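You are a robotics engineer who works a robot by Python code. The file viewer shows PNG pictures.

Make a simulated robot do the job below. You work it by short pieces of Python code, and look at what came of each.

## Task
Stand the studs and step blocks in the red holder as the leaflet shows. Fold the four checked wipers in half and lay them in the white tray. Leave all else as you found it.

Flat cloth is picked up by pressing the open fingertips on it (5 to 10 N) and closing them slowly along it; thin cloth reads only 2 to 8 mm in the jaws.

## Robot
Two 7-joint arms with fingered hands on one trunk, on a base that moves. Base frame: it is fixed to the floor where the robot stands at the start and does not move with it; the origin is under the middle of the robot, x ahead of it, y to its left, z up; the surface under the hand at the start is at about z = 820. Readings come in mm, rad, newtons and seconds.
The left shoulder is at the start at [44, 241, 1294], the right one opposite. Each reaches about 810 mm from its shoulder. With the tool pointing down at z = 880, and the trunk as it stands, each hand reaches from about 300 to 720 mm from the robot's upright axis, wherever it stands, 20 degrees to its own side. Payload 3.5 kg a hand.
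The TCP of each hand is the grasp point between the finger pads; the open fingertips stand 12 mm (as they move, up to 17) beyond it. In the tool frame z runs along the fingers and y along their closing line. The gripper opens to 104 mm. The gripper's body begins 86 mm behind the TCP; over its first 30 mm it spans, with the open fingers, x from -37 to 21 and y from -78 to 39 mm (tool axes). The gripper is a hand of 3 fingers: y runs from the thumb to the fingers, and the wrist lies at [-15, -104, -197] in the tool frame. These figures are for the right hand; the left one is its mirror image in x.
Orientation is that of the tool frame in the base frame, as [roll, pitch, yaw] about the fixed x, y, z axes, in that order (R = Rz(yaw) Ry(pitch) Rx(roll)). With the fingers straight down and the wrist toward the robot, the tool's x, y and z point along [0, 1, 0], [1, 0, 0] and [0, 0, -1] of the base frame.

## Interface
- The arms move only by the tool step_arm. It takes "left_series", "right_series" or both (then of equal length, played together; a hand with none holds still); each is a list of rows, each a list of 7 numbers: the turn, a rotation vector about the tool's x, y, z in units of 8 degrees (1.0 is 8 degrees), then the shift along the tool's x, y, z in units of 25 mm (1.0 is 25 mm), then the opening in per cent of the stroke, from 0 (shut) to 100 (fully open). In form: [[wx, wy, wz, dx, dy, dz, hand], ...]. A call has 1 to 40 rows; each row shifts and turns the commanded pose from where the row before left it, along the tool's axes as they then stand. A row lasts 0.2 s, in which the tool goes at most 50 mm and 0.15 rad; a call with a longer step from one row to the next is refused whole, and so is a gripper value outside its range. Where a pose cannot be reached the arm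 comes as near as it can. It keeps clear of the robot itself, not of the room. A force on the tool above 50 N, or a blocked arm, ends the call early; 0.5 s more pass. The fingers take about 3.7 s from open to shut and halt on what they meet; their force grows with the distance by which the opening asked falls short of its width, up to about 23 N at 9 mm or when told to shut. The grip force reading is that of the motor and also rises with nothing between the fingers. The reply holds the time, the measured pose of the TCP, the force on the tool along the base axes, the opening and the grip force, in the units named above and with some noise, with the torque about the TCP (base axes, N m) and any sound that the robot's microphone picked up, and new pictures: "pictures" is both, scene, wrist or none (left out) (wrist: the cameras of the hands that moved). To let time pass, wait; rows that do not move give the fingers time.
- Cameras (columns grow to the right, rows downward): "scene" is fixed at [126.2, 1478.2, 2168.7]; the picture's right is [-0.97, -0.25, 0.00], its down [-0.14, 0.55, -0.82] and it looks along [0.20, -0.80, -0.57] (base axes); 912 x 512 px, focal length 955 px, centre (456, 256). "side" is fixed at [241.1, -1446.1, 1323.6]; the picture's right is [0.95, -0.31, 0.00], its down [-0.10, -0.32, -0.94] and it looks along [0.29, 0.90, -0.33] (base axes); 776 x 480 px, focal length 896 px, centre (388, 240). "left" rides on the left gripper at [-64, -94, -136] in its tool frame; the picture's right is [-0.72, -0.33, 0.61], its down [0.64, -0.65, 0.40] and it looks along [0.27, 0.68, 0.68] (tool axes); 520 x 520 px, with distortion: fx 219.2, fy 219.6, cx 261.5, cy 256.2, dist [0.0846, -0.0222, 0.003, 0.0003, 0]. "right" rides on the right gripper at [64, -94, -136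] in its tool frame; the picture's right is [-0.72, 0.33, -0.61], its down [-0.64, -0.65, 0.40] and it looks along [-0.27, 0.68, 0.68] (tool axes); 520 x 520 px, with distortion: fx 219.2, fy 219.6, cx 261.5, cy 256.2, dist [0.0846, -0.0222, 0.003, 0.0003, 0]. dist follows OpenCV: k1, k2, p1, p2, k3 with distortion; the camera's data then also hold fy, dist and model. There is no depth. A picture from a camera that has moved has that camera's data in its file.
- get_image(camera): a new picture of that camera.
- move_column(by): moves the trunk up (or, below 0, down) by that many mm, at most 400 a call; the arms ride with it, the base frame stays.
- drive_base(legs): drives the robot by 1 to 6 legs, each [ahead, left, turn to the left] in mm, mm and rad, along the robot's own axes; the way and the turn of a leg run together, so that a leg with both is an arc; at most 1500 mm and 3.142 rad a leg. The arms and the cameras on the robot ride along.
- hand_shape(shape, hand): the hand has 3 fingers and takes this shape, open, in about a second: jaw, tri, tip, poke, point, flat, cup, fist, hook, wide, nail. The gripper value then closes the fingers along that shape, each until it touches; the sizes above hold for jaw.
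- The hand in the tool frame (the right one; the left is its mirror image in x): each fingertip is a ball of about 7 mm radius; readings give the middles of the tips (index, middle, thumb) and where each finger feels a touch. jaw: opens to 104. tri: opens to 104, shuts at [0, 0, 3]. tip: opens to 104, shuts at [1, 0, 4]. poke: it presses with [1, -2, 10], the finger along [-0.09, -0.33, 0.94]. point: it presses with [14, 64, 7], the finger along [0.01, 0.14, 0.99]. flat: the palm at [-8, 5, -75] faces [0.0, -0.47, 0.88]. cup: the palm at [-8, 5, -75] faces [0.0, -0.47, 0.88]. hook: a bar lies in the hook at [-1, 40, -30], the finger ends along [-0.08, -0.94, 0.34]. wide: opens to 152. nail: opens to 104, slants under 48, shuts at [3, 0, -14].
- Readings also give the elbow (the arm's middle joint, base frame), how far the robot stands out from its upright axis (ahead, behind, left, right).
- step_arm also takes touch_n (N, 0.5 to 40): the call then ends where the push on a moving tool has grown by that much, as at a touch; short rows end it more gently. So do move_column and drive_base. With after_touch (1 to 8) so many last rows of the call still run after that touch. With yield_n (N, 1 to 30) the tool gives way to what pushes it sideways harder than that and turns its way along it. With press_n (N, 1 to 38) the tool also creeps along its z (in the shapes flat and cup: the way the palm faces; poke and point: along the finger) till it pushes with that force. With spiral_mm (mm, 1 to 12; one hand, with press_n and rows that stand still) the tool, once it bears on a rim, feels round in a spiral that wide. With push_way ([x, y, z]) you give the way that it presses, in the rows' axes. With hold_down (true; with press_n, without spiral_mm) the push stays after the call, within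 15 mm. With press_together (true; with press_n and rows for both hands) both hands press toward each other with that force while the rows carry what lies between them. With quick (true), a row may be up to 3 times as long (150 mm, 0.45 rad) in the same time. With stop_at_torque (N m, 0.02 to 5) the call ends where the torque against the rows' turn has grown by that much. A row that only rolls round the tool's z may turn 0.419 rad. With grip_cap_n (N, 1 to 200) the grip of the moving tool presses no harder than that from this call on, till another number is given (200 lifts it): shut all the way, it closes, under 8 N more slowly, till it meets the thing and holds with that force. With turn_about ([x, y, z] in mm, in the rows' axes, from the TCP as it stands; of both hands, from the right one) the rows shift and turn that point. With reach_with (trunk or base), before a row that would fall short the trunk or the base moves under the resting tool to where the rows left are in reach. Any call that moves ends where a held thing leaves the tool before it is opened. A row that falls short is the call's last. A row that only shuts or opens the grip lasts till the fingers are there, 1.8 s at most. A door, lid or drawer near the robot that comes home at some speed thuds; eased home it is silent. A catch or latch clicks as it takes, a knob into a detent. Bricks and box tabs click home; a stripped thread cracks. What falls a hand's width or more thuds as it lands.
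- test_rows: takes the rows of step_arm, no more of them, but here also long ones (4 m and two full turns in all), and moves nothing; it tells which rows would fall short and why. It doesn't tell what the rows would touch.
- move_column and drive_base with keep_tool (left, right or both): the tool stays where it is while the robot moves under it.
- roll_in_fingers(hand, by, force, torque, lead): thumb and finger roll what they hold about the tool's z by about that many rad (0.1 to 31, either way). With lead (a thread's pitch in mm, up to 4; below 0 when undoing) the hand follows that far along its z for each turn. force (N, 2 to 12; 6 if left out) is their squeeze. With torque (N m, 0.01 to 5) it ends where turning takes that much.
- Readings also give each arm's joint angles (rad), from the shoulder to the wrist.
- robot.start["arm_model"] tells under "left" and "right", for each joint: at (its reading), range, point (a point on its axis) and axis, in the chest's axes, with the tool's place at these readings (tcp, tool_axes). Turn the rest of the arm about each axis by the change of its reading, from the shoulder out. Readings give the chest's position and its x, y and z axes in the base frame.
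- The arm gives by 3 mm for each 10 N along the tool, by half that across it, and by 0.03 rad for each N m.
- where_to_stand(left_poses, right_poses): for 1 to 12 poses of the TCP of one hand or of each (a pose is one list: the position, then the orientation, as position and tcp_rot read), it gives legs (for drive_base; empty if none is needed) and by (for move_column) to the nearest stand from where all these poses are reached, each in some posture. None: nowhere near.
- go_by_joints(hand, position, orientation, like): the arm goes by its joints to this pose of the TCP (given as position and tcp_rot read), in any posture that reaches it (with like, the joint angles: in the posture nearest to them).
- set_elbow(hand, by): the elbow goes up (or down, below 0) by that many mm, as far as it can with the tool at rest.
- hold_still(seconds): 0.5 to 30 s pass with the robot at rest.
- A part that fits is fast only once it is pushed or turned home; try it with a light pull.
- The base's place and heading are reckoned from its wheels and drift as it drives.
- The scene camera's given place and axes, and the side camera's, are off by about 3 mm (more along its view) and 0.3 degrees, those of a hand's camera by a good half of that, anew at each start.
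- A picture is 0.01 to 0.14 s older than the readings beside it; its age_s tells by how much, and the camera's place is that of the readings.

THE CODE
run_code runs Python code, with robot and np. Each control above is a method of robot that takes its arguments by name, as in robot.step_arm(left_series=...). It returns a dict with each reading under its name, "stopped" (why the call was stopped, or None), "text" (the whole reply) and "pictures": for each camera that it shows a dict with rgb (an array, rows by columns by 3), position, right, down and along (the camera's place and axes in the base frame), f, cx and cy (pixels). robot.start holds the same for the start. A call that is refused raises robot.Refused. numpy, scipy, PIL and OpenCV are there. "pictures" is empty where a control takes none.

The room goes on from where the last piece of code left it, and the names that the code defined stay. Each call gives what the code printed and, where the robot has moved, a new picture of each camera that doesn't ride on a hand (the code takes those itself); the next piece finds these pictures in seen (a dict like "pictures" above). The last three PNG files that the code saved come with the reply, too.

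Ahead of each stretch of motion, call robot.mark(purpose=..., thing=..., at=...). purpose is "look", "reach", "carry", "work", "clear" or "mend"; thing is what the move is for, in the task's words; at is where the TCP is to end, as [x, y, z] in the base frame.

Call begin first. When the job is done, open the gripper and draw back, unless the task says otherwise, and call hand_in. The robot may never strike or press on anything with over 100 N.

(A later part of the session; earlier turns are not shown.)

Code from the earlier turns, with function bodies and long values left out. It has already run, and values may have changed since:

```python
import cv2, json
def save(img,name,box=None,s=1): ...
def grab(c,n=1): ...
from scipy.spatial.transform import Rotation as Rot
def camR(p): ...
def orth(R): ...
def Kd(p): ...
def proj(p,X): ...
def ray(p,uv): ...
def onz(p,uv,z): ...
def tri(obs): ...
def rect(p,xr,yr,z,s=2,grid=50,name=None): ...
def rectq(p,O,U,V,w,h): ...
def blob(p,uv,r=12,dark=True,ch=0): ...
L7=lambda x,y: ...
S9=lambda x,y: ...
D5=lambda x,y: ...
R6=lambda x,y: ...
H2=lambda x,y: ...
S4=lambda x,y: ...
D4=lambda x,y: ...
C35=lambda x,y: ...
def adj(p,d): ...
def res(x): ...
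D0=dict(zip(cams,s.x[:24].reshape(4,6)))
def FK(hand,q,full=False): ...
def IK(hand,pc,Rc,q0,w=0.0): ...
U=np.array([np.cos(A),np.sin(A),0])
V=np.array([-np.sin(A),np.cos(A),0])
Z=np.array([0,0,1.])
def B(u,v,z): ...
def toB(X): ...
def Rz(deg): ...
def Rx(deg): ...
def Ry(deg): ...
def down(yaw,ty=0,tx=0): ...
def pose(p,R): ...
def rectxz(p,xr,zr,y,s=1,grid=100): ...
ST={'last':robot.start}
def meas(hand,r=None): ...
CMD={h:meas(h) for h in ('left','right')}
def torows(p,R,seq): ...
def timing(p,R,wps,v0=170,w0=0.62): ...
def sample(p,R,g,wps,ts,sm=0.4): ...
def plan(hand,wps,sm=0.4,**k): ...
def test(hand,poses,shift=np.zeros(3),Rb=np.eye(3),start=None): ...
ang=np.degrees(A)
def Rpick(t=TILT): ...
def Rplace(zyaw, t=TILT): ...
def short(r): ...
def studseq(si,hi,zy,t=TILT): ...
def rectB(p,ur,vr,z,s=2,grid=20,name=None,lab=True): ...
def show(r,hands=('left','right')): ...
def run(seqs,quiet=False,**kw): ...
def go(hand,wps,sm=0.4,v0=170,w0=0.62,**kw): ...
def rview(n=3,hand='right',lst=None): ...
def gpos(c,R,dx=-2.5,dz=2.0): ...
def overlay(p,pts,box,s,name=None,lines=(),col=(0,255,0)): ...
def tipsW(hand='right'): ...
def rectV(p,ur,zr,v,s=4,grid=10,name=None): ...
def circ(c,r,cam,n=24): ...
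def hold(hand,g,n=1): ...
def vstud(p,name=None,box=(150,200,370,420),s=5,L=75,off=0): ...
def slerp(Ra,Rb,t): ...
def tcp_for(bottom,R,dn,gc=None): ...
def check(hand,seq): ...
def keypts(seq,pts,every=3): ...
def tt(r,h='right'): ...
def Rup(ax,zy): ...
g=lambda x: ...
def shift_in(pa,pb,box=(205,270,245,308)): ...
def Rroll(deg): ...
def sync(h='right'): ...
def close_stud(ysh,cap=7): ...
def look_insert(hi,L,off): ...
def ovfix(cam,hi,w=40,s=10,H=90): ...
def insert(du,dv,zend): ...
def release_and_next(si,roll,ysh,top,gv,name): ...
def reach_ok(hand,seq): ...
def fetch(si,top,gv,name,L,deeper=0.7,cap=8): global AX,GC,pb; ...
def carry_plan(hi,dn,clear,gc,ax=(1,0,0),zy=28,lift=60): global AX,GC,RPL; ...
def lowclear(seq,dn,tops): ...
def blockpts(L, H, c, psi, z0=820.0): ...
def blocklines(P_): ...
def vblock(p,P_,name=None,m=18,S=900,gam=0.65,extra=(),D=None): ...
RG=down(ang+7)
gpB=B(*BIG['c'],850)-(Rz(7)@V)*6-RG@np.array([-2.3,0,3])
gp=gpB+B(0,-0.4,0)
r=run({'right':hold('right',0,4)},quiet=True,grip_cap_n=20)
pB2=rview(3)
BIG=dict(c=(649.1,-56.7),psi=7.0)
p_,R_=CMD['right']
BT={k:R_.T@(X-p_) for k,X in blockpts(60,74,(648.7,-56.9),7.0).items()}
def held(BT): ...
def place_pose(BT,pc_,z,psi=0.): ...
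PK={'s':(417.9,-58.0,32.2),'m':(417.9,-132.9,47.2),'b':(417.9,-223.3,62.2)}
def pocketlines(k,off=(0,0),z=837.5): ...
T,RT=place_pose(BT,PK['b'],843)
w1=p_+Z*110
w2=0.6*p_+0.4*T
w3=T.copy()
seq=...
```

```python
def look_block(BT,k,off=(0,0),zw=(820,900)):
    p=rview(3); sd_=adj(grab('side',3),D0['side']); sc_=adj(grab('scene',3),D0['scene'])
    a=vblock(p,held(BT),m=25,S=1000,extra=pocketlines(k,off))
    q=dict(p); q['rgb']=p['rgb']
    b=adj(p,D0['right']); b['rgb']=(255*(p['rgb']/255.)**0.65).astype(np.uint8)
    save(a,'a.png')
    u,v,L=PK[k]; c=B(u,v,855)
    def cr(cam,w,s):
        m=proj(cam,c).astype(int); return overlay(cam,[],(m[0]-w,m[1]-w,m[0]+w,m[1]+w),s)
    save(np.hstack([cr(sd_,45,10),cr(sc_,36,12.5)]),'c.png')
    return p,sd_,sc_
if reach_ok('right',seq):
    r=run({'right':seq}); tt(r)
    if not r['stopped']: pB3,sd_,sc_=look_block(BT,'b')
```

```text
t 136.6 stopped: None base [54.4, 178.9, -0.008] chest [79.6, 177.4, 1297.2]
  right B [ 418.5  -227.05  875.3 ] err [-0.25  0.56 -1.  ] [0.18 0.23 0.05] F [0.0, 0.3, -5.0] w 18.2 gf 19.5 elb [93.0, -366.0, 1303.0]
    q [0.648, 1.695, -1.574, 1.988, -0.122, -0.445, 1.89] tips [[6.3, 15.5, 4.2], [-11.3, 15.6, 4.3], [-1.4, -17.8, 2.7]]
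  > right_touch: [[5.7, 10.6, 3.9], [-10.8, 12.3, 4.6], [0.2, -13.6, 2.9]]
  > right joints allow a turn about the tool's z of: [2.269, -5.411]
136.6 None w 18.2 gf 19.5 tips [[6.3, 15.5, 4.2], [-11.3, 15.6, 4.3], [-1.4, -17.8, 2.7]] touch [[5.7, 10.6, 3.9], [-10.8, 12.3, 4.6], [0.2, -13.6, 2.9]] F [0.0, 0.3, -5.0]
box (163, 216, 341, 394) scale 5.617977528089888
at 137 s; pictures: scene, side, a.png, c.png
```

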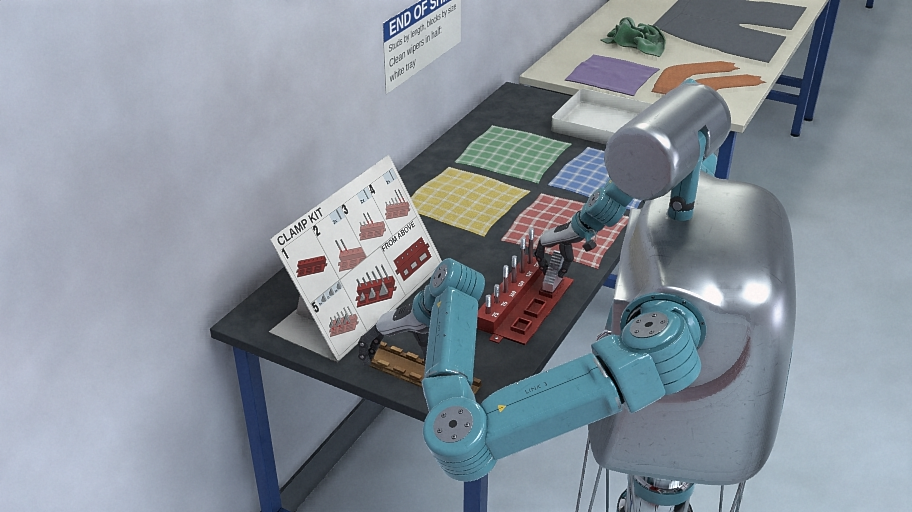

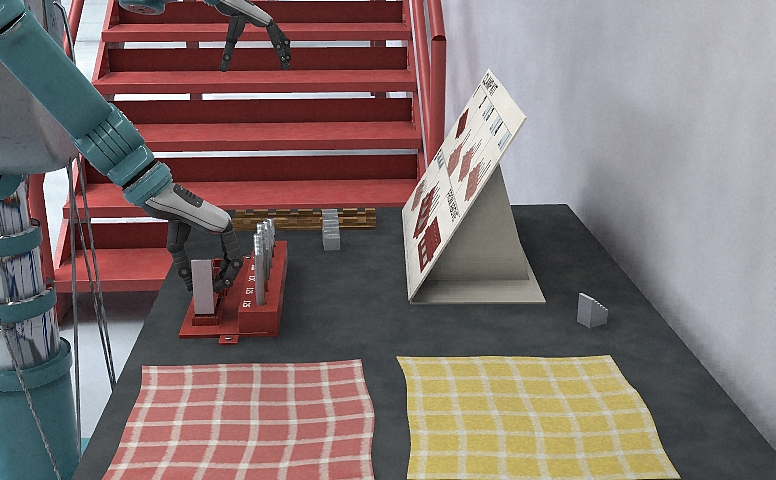

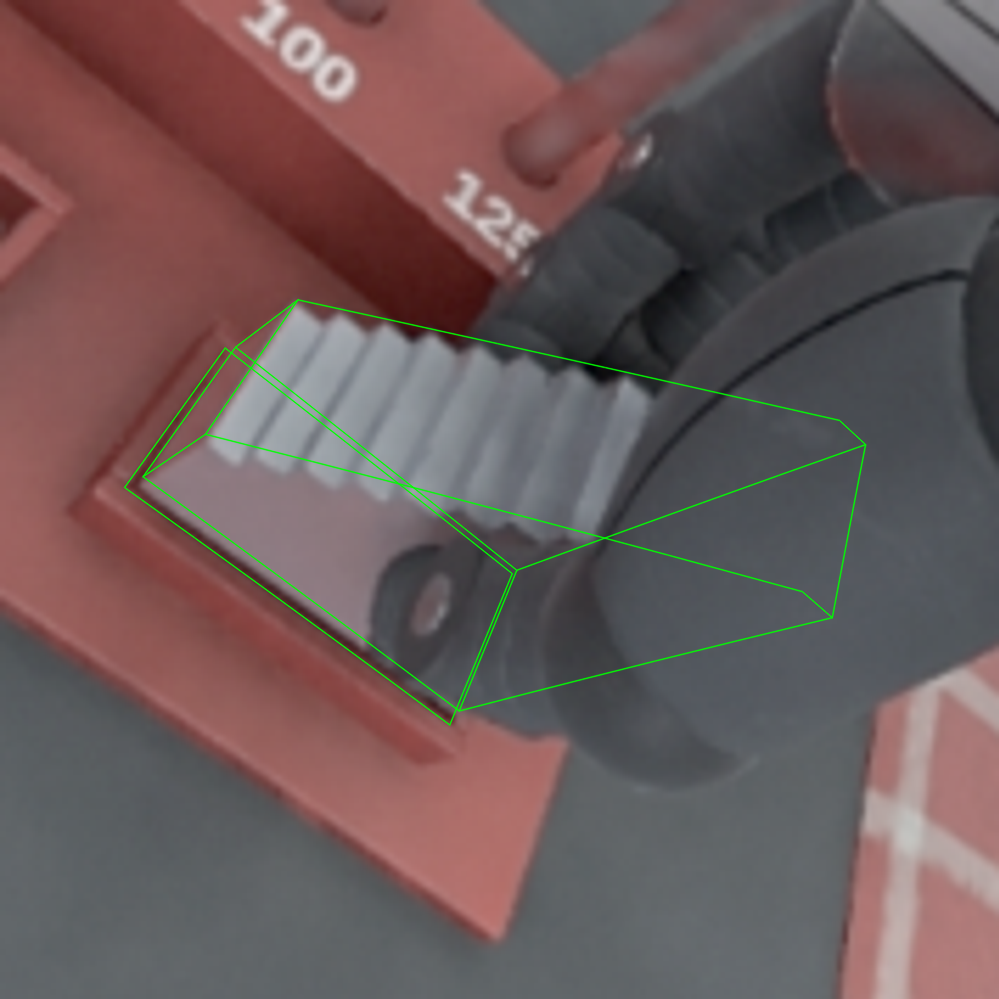

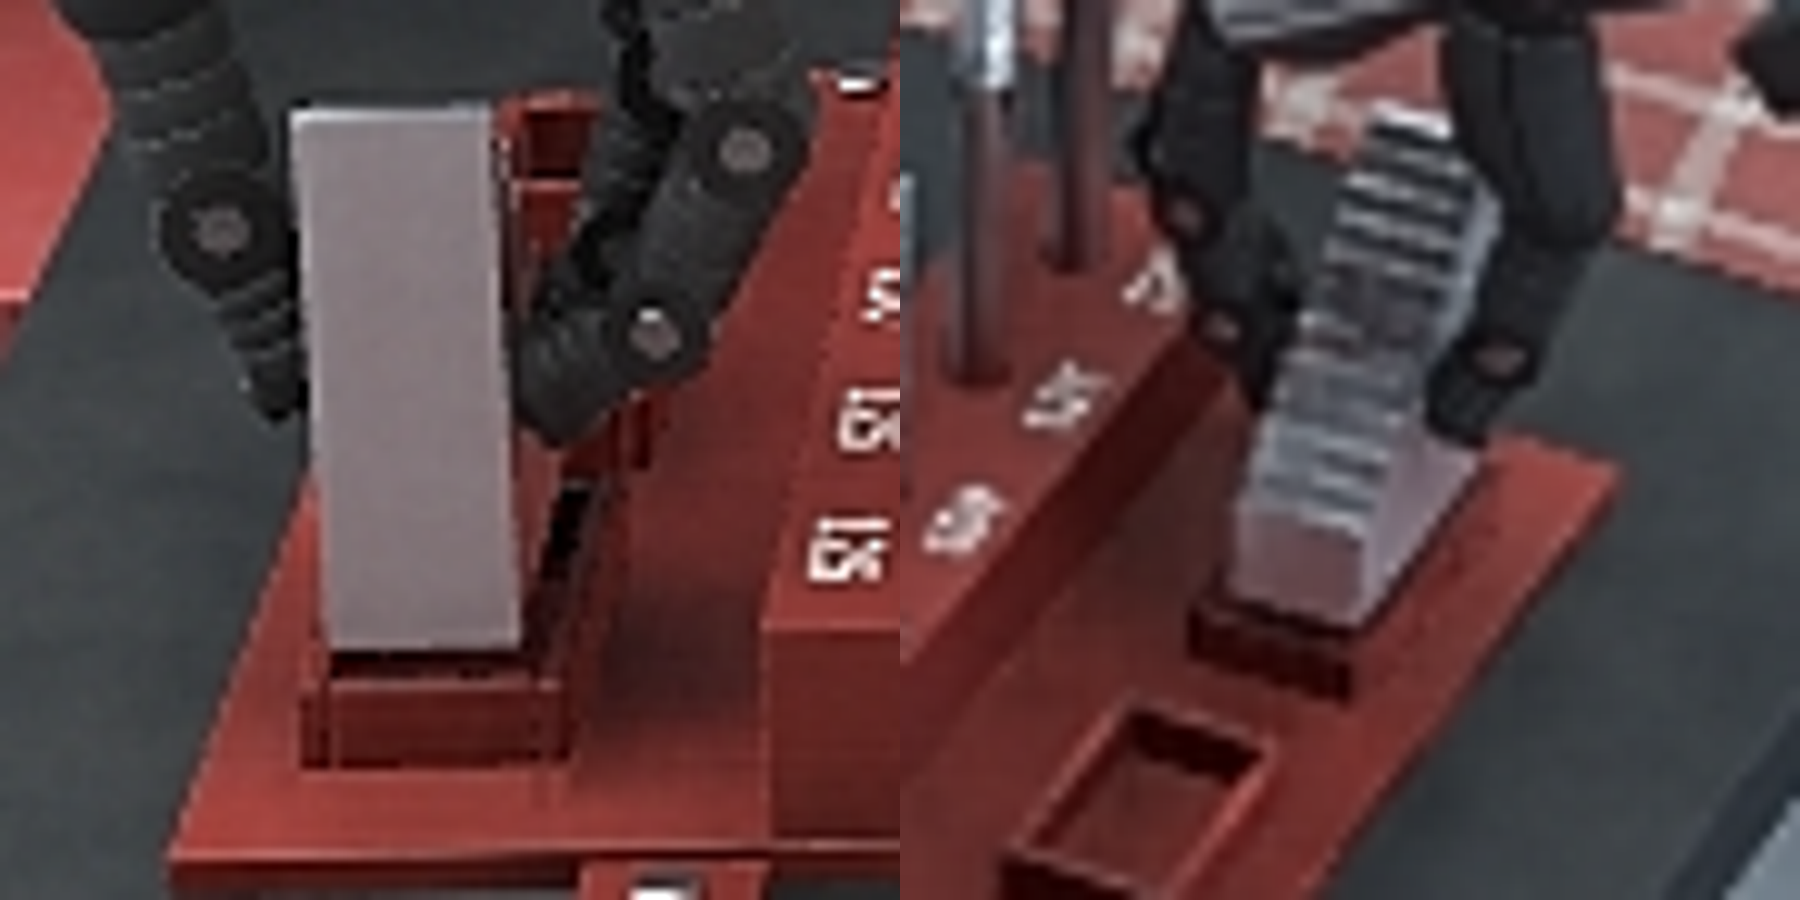

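```python
def rectblock(p,BT,k,name,off=(0,0),s=12):
    u,v,L=PK[k]; u+=off[0]; v+=off[1]
    b=adj(p,D0['right']); b['rgb']=(255*(p['rgb']/255.)**0.7).astype(np.uint8)
    ur=(u-30,u+30); vr=(v-L/2-15,v+L/2+15)
    im=rectB(b,ur,vr,837.5,s,5); H_=held(BT)
    pts=np.array([toB(H_[n]) for n in ('lnB','lfB','tfB','tnB')]); print(pts,pts.mean(0))
    px=np.stack([(vr[1]-pts[:,1])*s,(ur[1]-pts[:,0])*s],1); cv2.polylines(im,[px.astype(np.int32)],True,(0,255,0),1)
    save(im,name)
rectblock(pB3,BT,'b','a.png')
```

```text
[[ 404.94 -192.67  842.18]
 [ 429.94 -192.69  842.1 ]
 [ 429.89 -252.69  841.86]
 [ 404.89 -252.67  841.94]] [ 417.42 -222.68  842.02]
at 137 s; pictures: a.png
```

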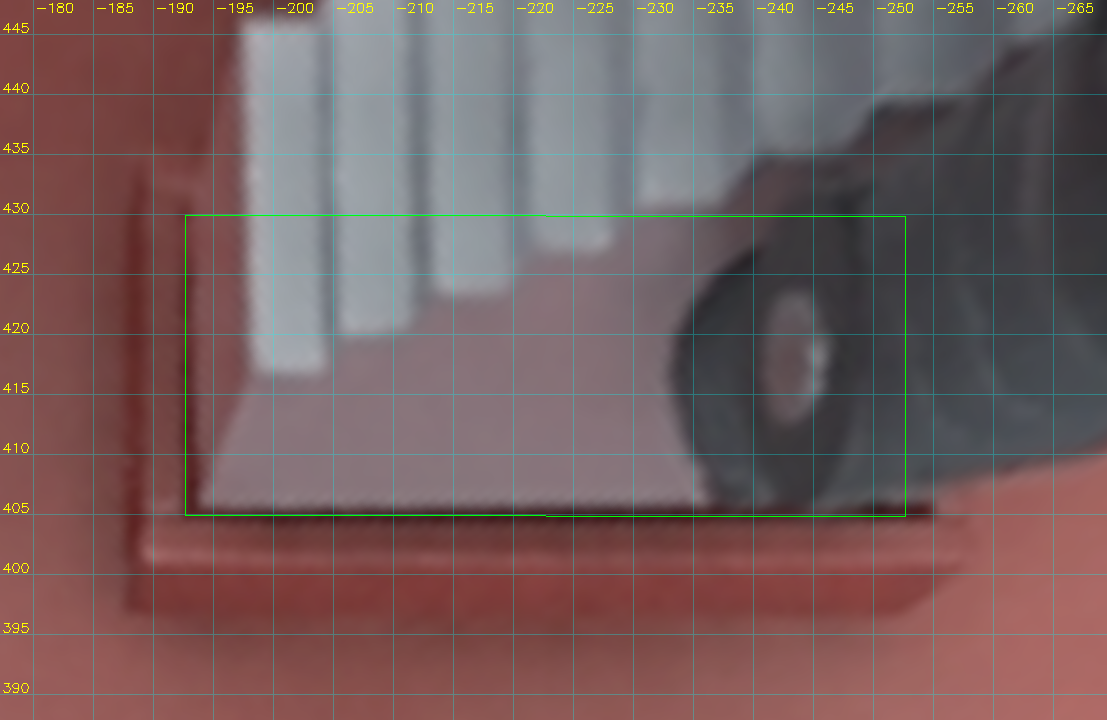

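```python
def lower_block(du,dv,dz,dyaw=0):
    sync(); p_,R_=CMD['right']; T=p_+B(du,dv,0); R2=Rz(dyaw)@R_
    r=go('right',[(T-Z*1.5,R2,0,10),(T-Z*dz,R2,0,15)],sm=0.2,touch_n=4); tt(r); return r
r=lower_block(1.4,-0.5,20)
print({k:toB(v) for k,v in held(BT).items() if k.endswith('B')})
```

```text
t 138.5 stopped: stopped in row 7 (right hand): the force on the tool changed by as much as was asked; the commanded pose now lies on the row's line, as far along as the tool got base [54.4, 179.0, -0.008] chest [79.5, 177.5, 1297.1]
  right B [ 420.08 -227.58  866.1 ] err [ 0.17 -0.07 10.8 ] [-0.    0.11  0.  ] F [0.2, -0.6, -3.4] w 18.2 gf 20.0 elb [98.0, -366.0, 1296.0]
    q [0.646, 1.667, -1.587, 1.957, -0.157, -0.442, 1.922] tips [[6.0, 15.4, 4.6], [-11.3, 15.6, 4.3], [-1.4, -17.8, 2.7]]
  > right_touch: [[6.4, 10.8, 3.7], [-11.0, 11.4, 4.3], [-0.2, -14.0, 3.0]]
  > right joints allow a turn about the tool's z of: [2.269, -0.349]
  > stopped in row 7 (right hand): the force on the tool changed by as much as was asked; the commanded pose now lies on the row's line, as far along as the tool got
138.5 stopped in row 7 (right hand): the force on the tool changed by as much as was asked; the commanded pose now lies on the row's line, as far along as the tool got w 18.2 gf 20.0 tips [[6.0, 15.4, 4.6], [-11.3, 15.6, 4.3], [-1.4, -17.8, 2.7]] touch [[6.4, 10.8, 3.7], [-11.0, 11.4, 4.3], [-0.2, -14.0, 3.0]] F [0.2, -0.6, -3.4]
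{'lnB': array([ 406.52, -193.13,  833.05]), 'tnB': array([ 406.47, -253.13,  832.69]), 'lfB': array([ 431.52, -193.15,  832.97]), 'tfB': array([ 431.47, -253.15,  832.61])}
at 139 s; pictures: scene, side
```

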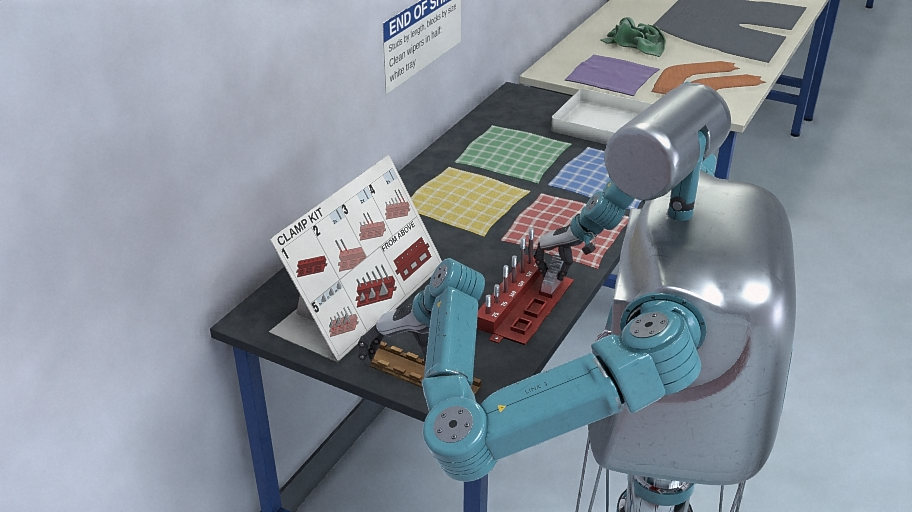

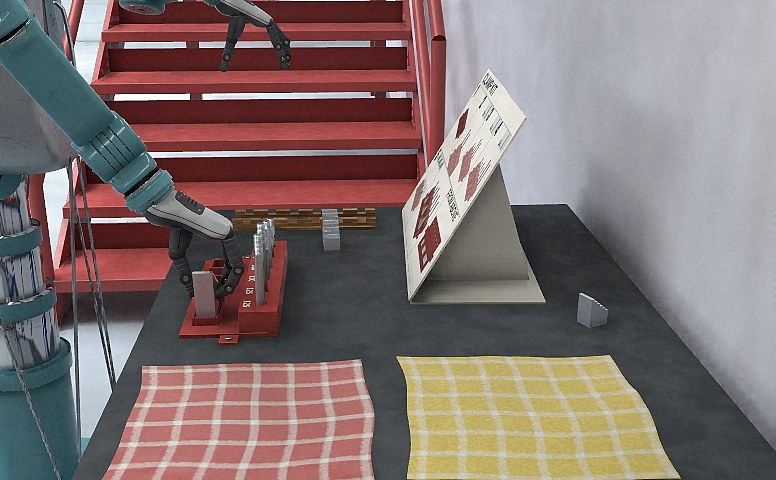

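```python
pB4,sd_,sc_=look_block(BT,'b'); rectblock(pB4,BT,'b','b.png'); print(ST['last']['right_moment'])
```

```text
box (163, 216, 341, 394) scale 5.617977528089888
[[ 406.52 -193.13  833.05]
 [ 431.52 -193.15  832.97]
 [ 431.47 -253.15  832.61]
 [ 406.47 -253.13  832.69]] [ 419.   -223.14  832.83]
[0.04, 0.02, 0.0]
at 139 s; pictures: a.png, c.png, b.png
```

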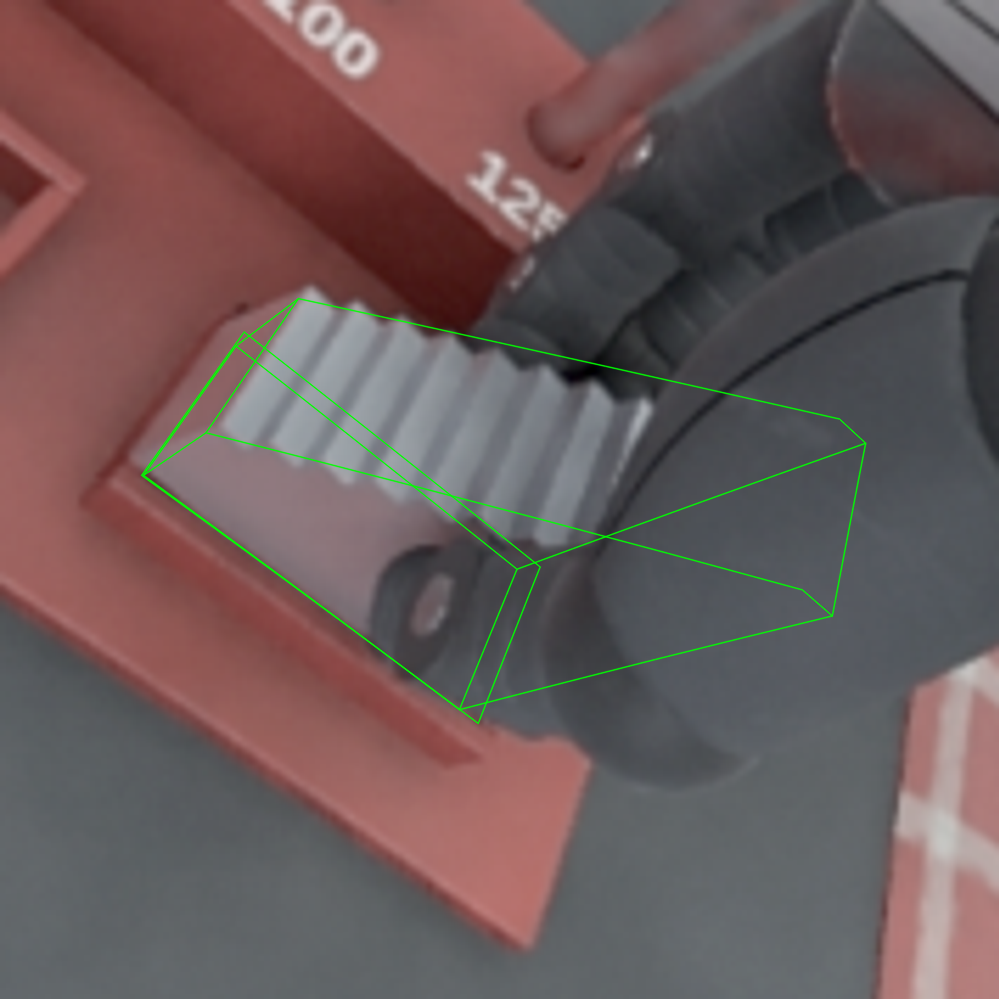

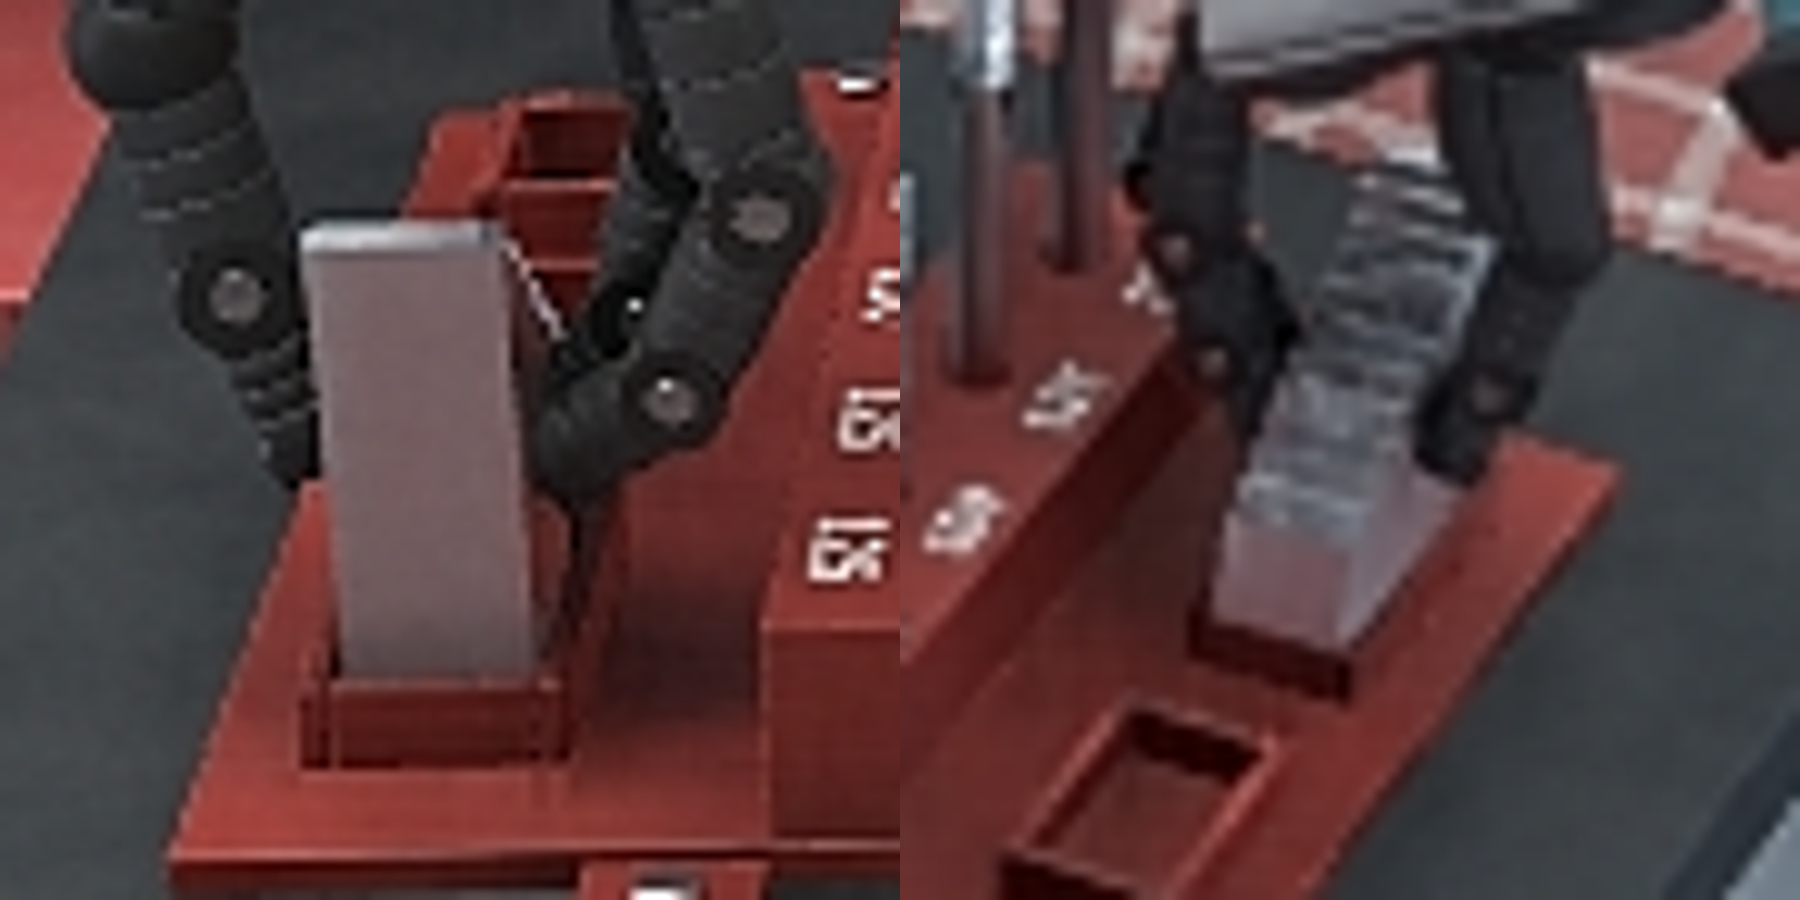

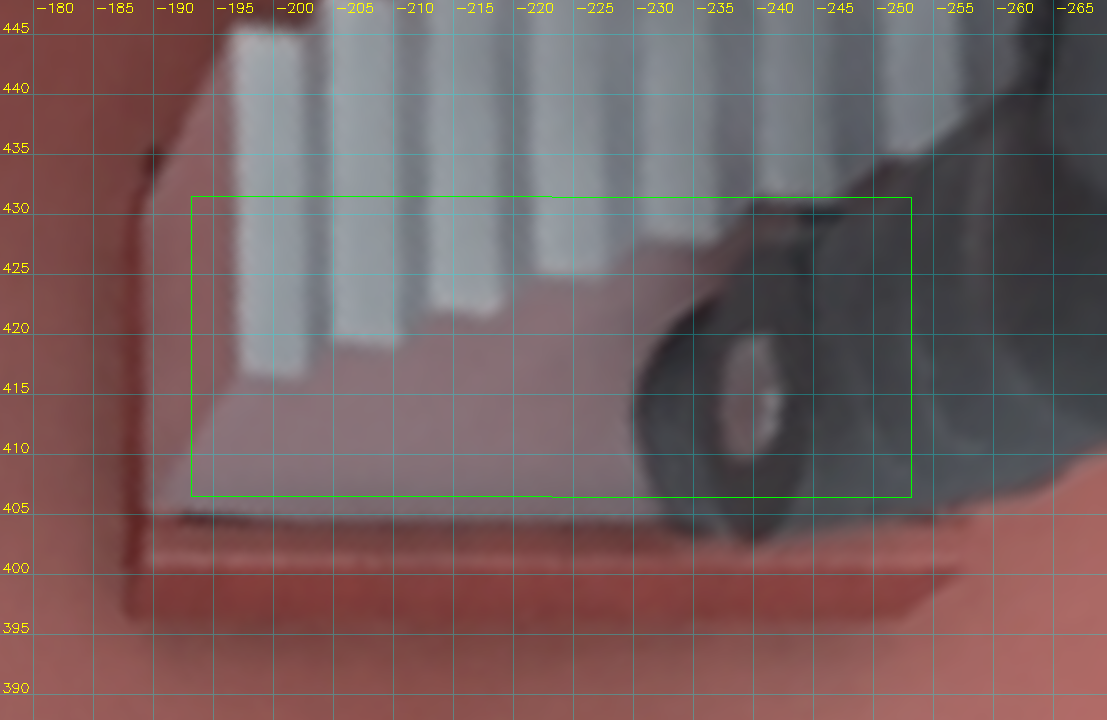

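```python
robot.mark(purpose='carry',thing='large step block',at=list(map(float,meas('right')[0]-Z*8)))
sync(); p_,R_=CMD['right']
piv=np.array([-2.3,0,3.5]); Rt=R_.T@Rot.from_rotvec(np.radians(7.2)*U).as_matrix()@R_
BT={k:piv+Rt@(x-piv) for k,x in BT.items()}
vblock(pB4,held(BT),'a.png',m=25,S=800)
H_=held(BT); print({k:toB(v) for k,v in H_.items() if k.endswith('B')})
s1=B(-0.2,-4.7,0.8); c=(H_['tnB']+H_['tfB'])/2+s1; Rr=Rot.from_rotvec(-np.radians(7.2)*U).as_matrix()
p2=c+Rr@(p_+s1-c)
r=go('right',[(p_+s1,R_,0,10),(p2,Rr@R_,0,10,0.8),(p2-Z*9,Rr@R_,0,12)],sm=0.2,touch_n=6); tt(r)
print({k:toB(v) for k,v in held(BT).items() if k.endswith('B')})
pB5,sd_,sc_=look_block(BT,'b')
```

```text
box (162, 213, 342, 393) scale 4.444444444444445
{'lnB': array([ 406.52, -189.72,  837.89]), 'tnB': array([ 406.47, -249.2 ,  830.01]), 'lfB': array([ 431.52, -189.73,  837.8 ]), 'tfB': array([ 431.47, -249.21,  829.93])}
t 141.4 stopped: stopped in row 12 (right hand): the force on the tool changed by as much as was asked; the commanded pose now lies on the row's line, as far along as the tool got base [54.4, 178.9, -0.008] chest [79.5, 177.6, 1297.1]
  right B [ 420.13 -227.77  859.9 ] err [0.28 0.08 5.  ] [-0.15 -0.13  0.28] F [-0.2, 0.5, -4.2] w 18.2 gf 19.9 elb [106.0, -365.0, 1284.0]
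    q [0.623, 1.62, -1.56, 2.0, -0.08, -0.635, 1.782] tips [[6.0, 15.4, 4.6], [-11.3, 15.6, 4.3], [-0.4, -19.3, 3.5]]
  > right_touch: [[6.3, 11.5, 3.9], [-11.0, 11.1, 2.8], [-0.2, -14.8, 3.6]]
  > right joints allow a turn about the tool's z of: [2.269, -0.524]
  > stopped in row 12 (right hand): the force on the tool changed by as much as was asked; the commanded pose now lies on the row's line, as far along as the tool got
141.4 stopped in row 12 (right hand): the force on the tool changed by as much as was asked; the commanded pose now lies on the row's line, as far along as the tool got w 18.2 gf 19.9 tips [[6.0, 15.4, 4.6], [-11.3, 15.6, 4.3], [-0.4, -19.3, 3.5]] touch [[6.3, 11.5, 3.9], [-11.0, 11.1, 2.8], [-0.2, -14.8, 3.6]] F [-0.2, 0.5, -4.2]
{'lnB': array([ 406.83, -193.76,  827.04]), 'tnB': array([ 406.51, -253.76,  826.82]), 'lfB': array([ 431.83, -193.89,  827.04]), 'tfB': array([ 431.51, -253.89,  826.82])}
box (162, 213, 342, 393) scale 5.555555555555555
at 141 s; pictures: scene, side, a.png, c.png
```

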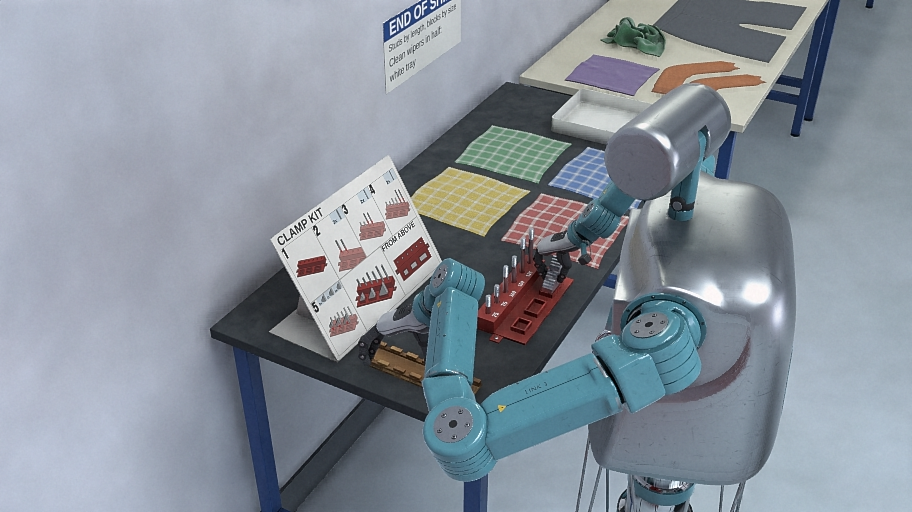

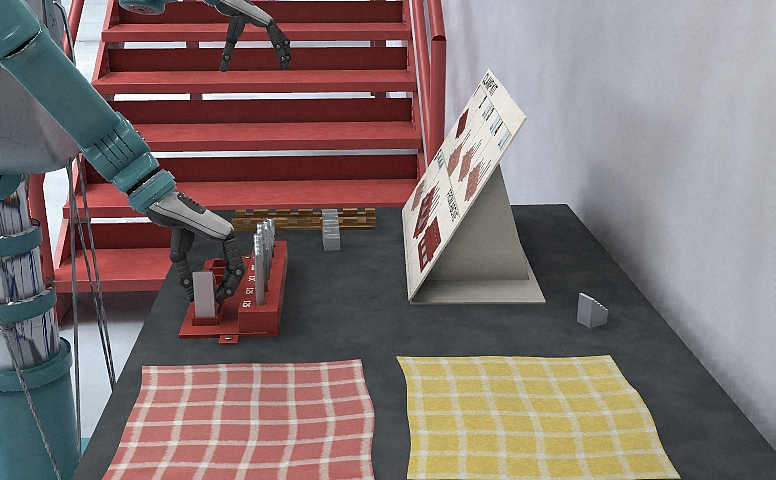

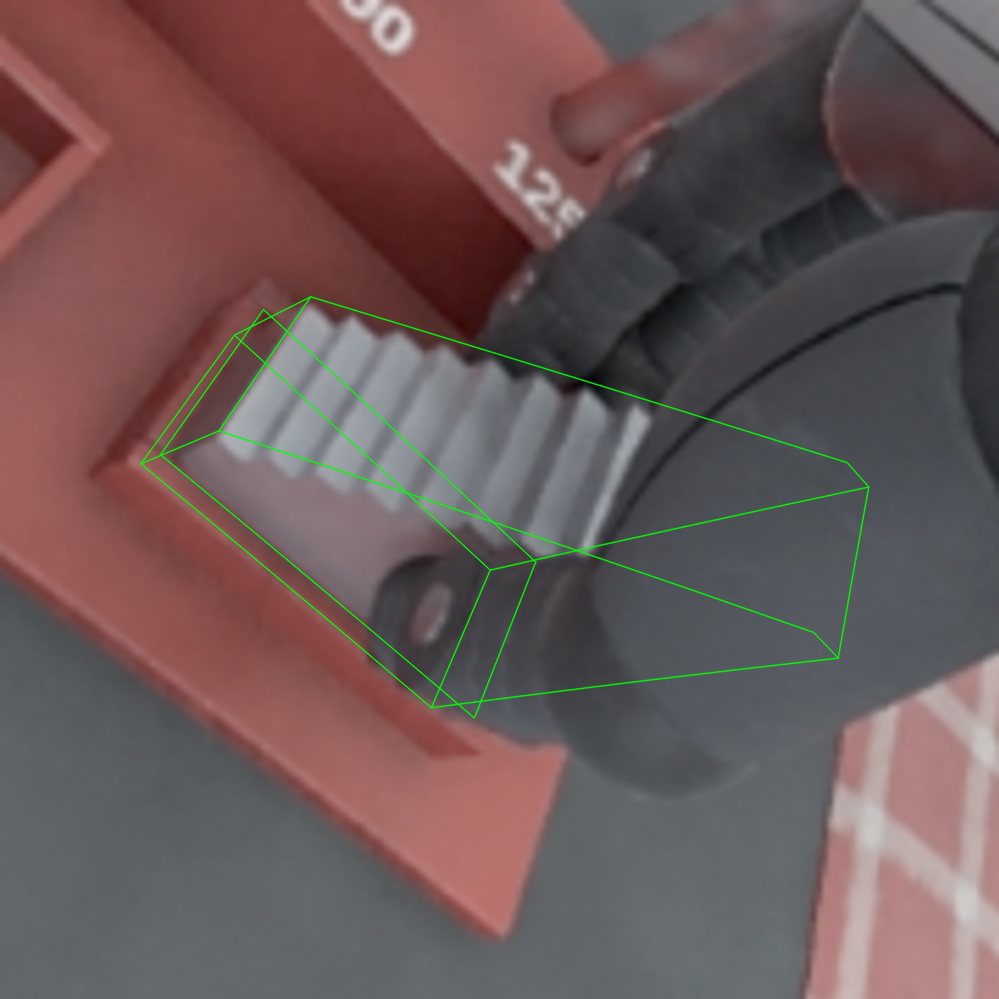

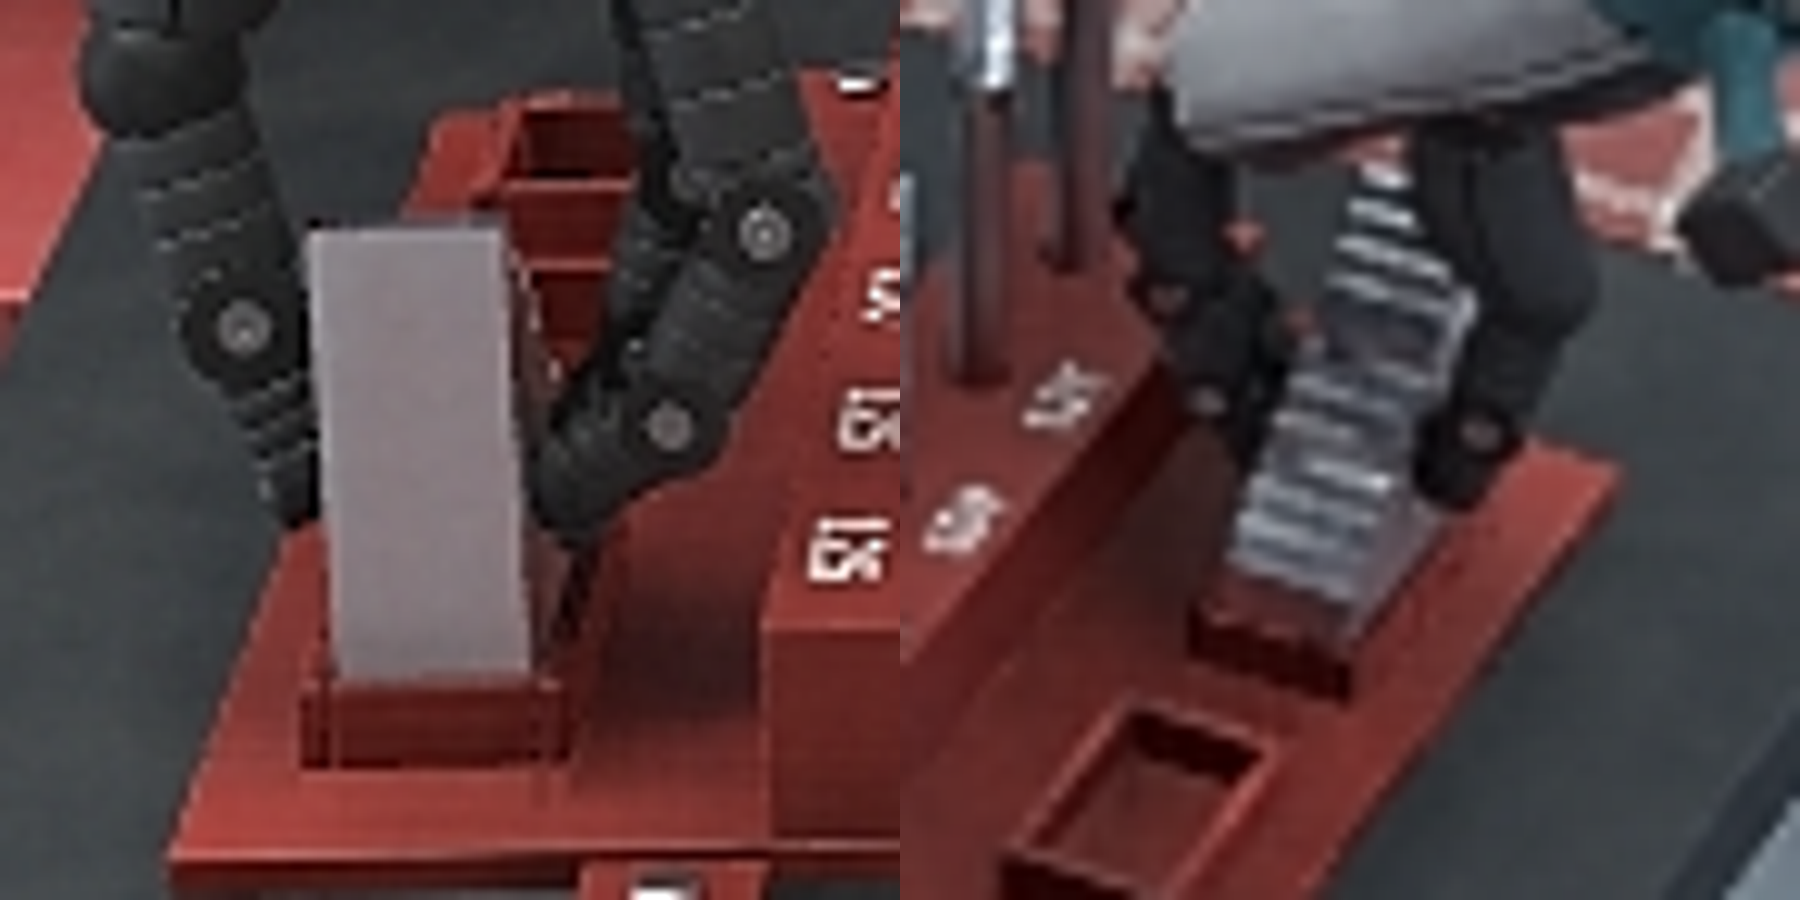

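```python
sync(); p_,R_=CMD['right']
robot.mark(purpose='clear',thing='large step block',at=list(map(float,p_+Z*80)))
r=run({'right':hold('right',32,1)},quiet=True); tt(r)
MED=dict(c=(583.6,59.0),psi=184.8)
RG=down(ang+4.8); dM=Rz(4.8)@V
gpM=B(*MED['c'],845)+dM*3.5-RG@np.array([-2.3,0,3])
T=gpM+Z*65
seq=plan('right',[(p_+Z*65-U*3,R_,32,90),(B(425,-170,965),slerp(R_,RG,0.3),36),(B(500,-20,965),slerp(R_,RG,0.8),41),(T+Z*15,RG,41),(T,RG,41,60)],0.4)
keypts(seq,[(0,0,12),(-11,39,-5),(-11,64,-35)],2)
robot.mark(purpose='reach',thing='middle step block',at=list(map(float,gpM)))
if reach_ok('right',seq):
    r=run({'right':seq}); pM=rview(3)
    vblock(pM,blockpts(45,55.5,**MED),'a.png')
    save(pM,'b.png',s=2)
```

```text
142.7 None w 32.0 gf 0.1 tips [[6.1, 24.1, 4.1], [-10.7, 24.5, 4.4], [-0.3, -25.0, 3.4]] touch None F [0.1, 0.3, -0.4]
0 [ 420. -229.  853.] [ 459. -238.  871.] [ 484. -235.  901.]
2 [ 419. -229.  883.] [ 457. -238.  901.] [ 482. -235.  931.]
4 [ 419. -218.  918.] [ 458. -227.  937.] [ 483. -223.  967.]
6 [ 429. -167.  949.] [ 468. -175.  967.] [ 493. -172.  997.]
8 [ 457. -108.  953.] [ 496. -116.  971.] [ 521. -113. 1001.]
10 [486. -48. 953.] [526. -56. 970.] [ 551.  -54. 1000.]
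12 [523.   4. 943.] [563.  -4. 960.] [588.  -2. 990.]
14 [567.  48. 923.] [607.  40. 940.] [631.  42. 970.]
16 [583.  65. 904.] [623.  57. 921.] [648.  59. 951.]
17 [583.  65. 901.] [623.  57. 918.] [648.  59. 948.]
t 146.7 stopped: None base [54.4, 178.9, -0.008] chest [79.2, 177.8, 1298.1]
  right B [582.86  66.03 912.3 ] err [ 0.07  1.28 -0.7 ] [ 0.09 -0.   -0.04] F [0.3, 0.0, 0.3] w 41.0 gf 0.1 elb [271.0, -265.0, 1152.0]
    q [0.89, 0.819, -1.175, 1.726, 0.476, -1.154, 1.154] tips [[6.2, 28.0, 4.0], [-11.3, 28.4, 4.7], [0.3, -29.8, 3.2]]
  > right joints allow a turn about the tool's z of: [2.094, -2.094]
box (160, 273, 256, 369) scale 9.375
at 147 s; pictures: scene, side, a.png, b.png
```

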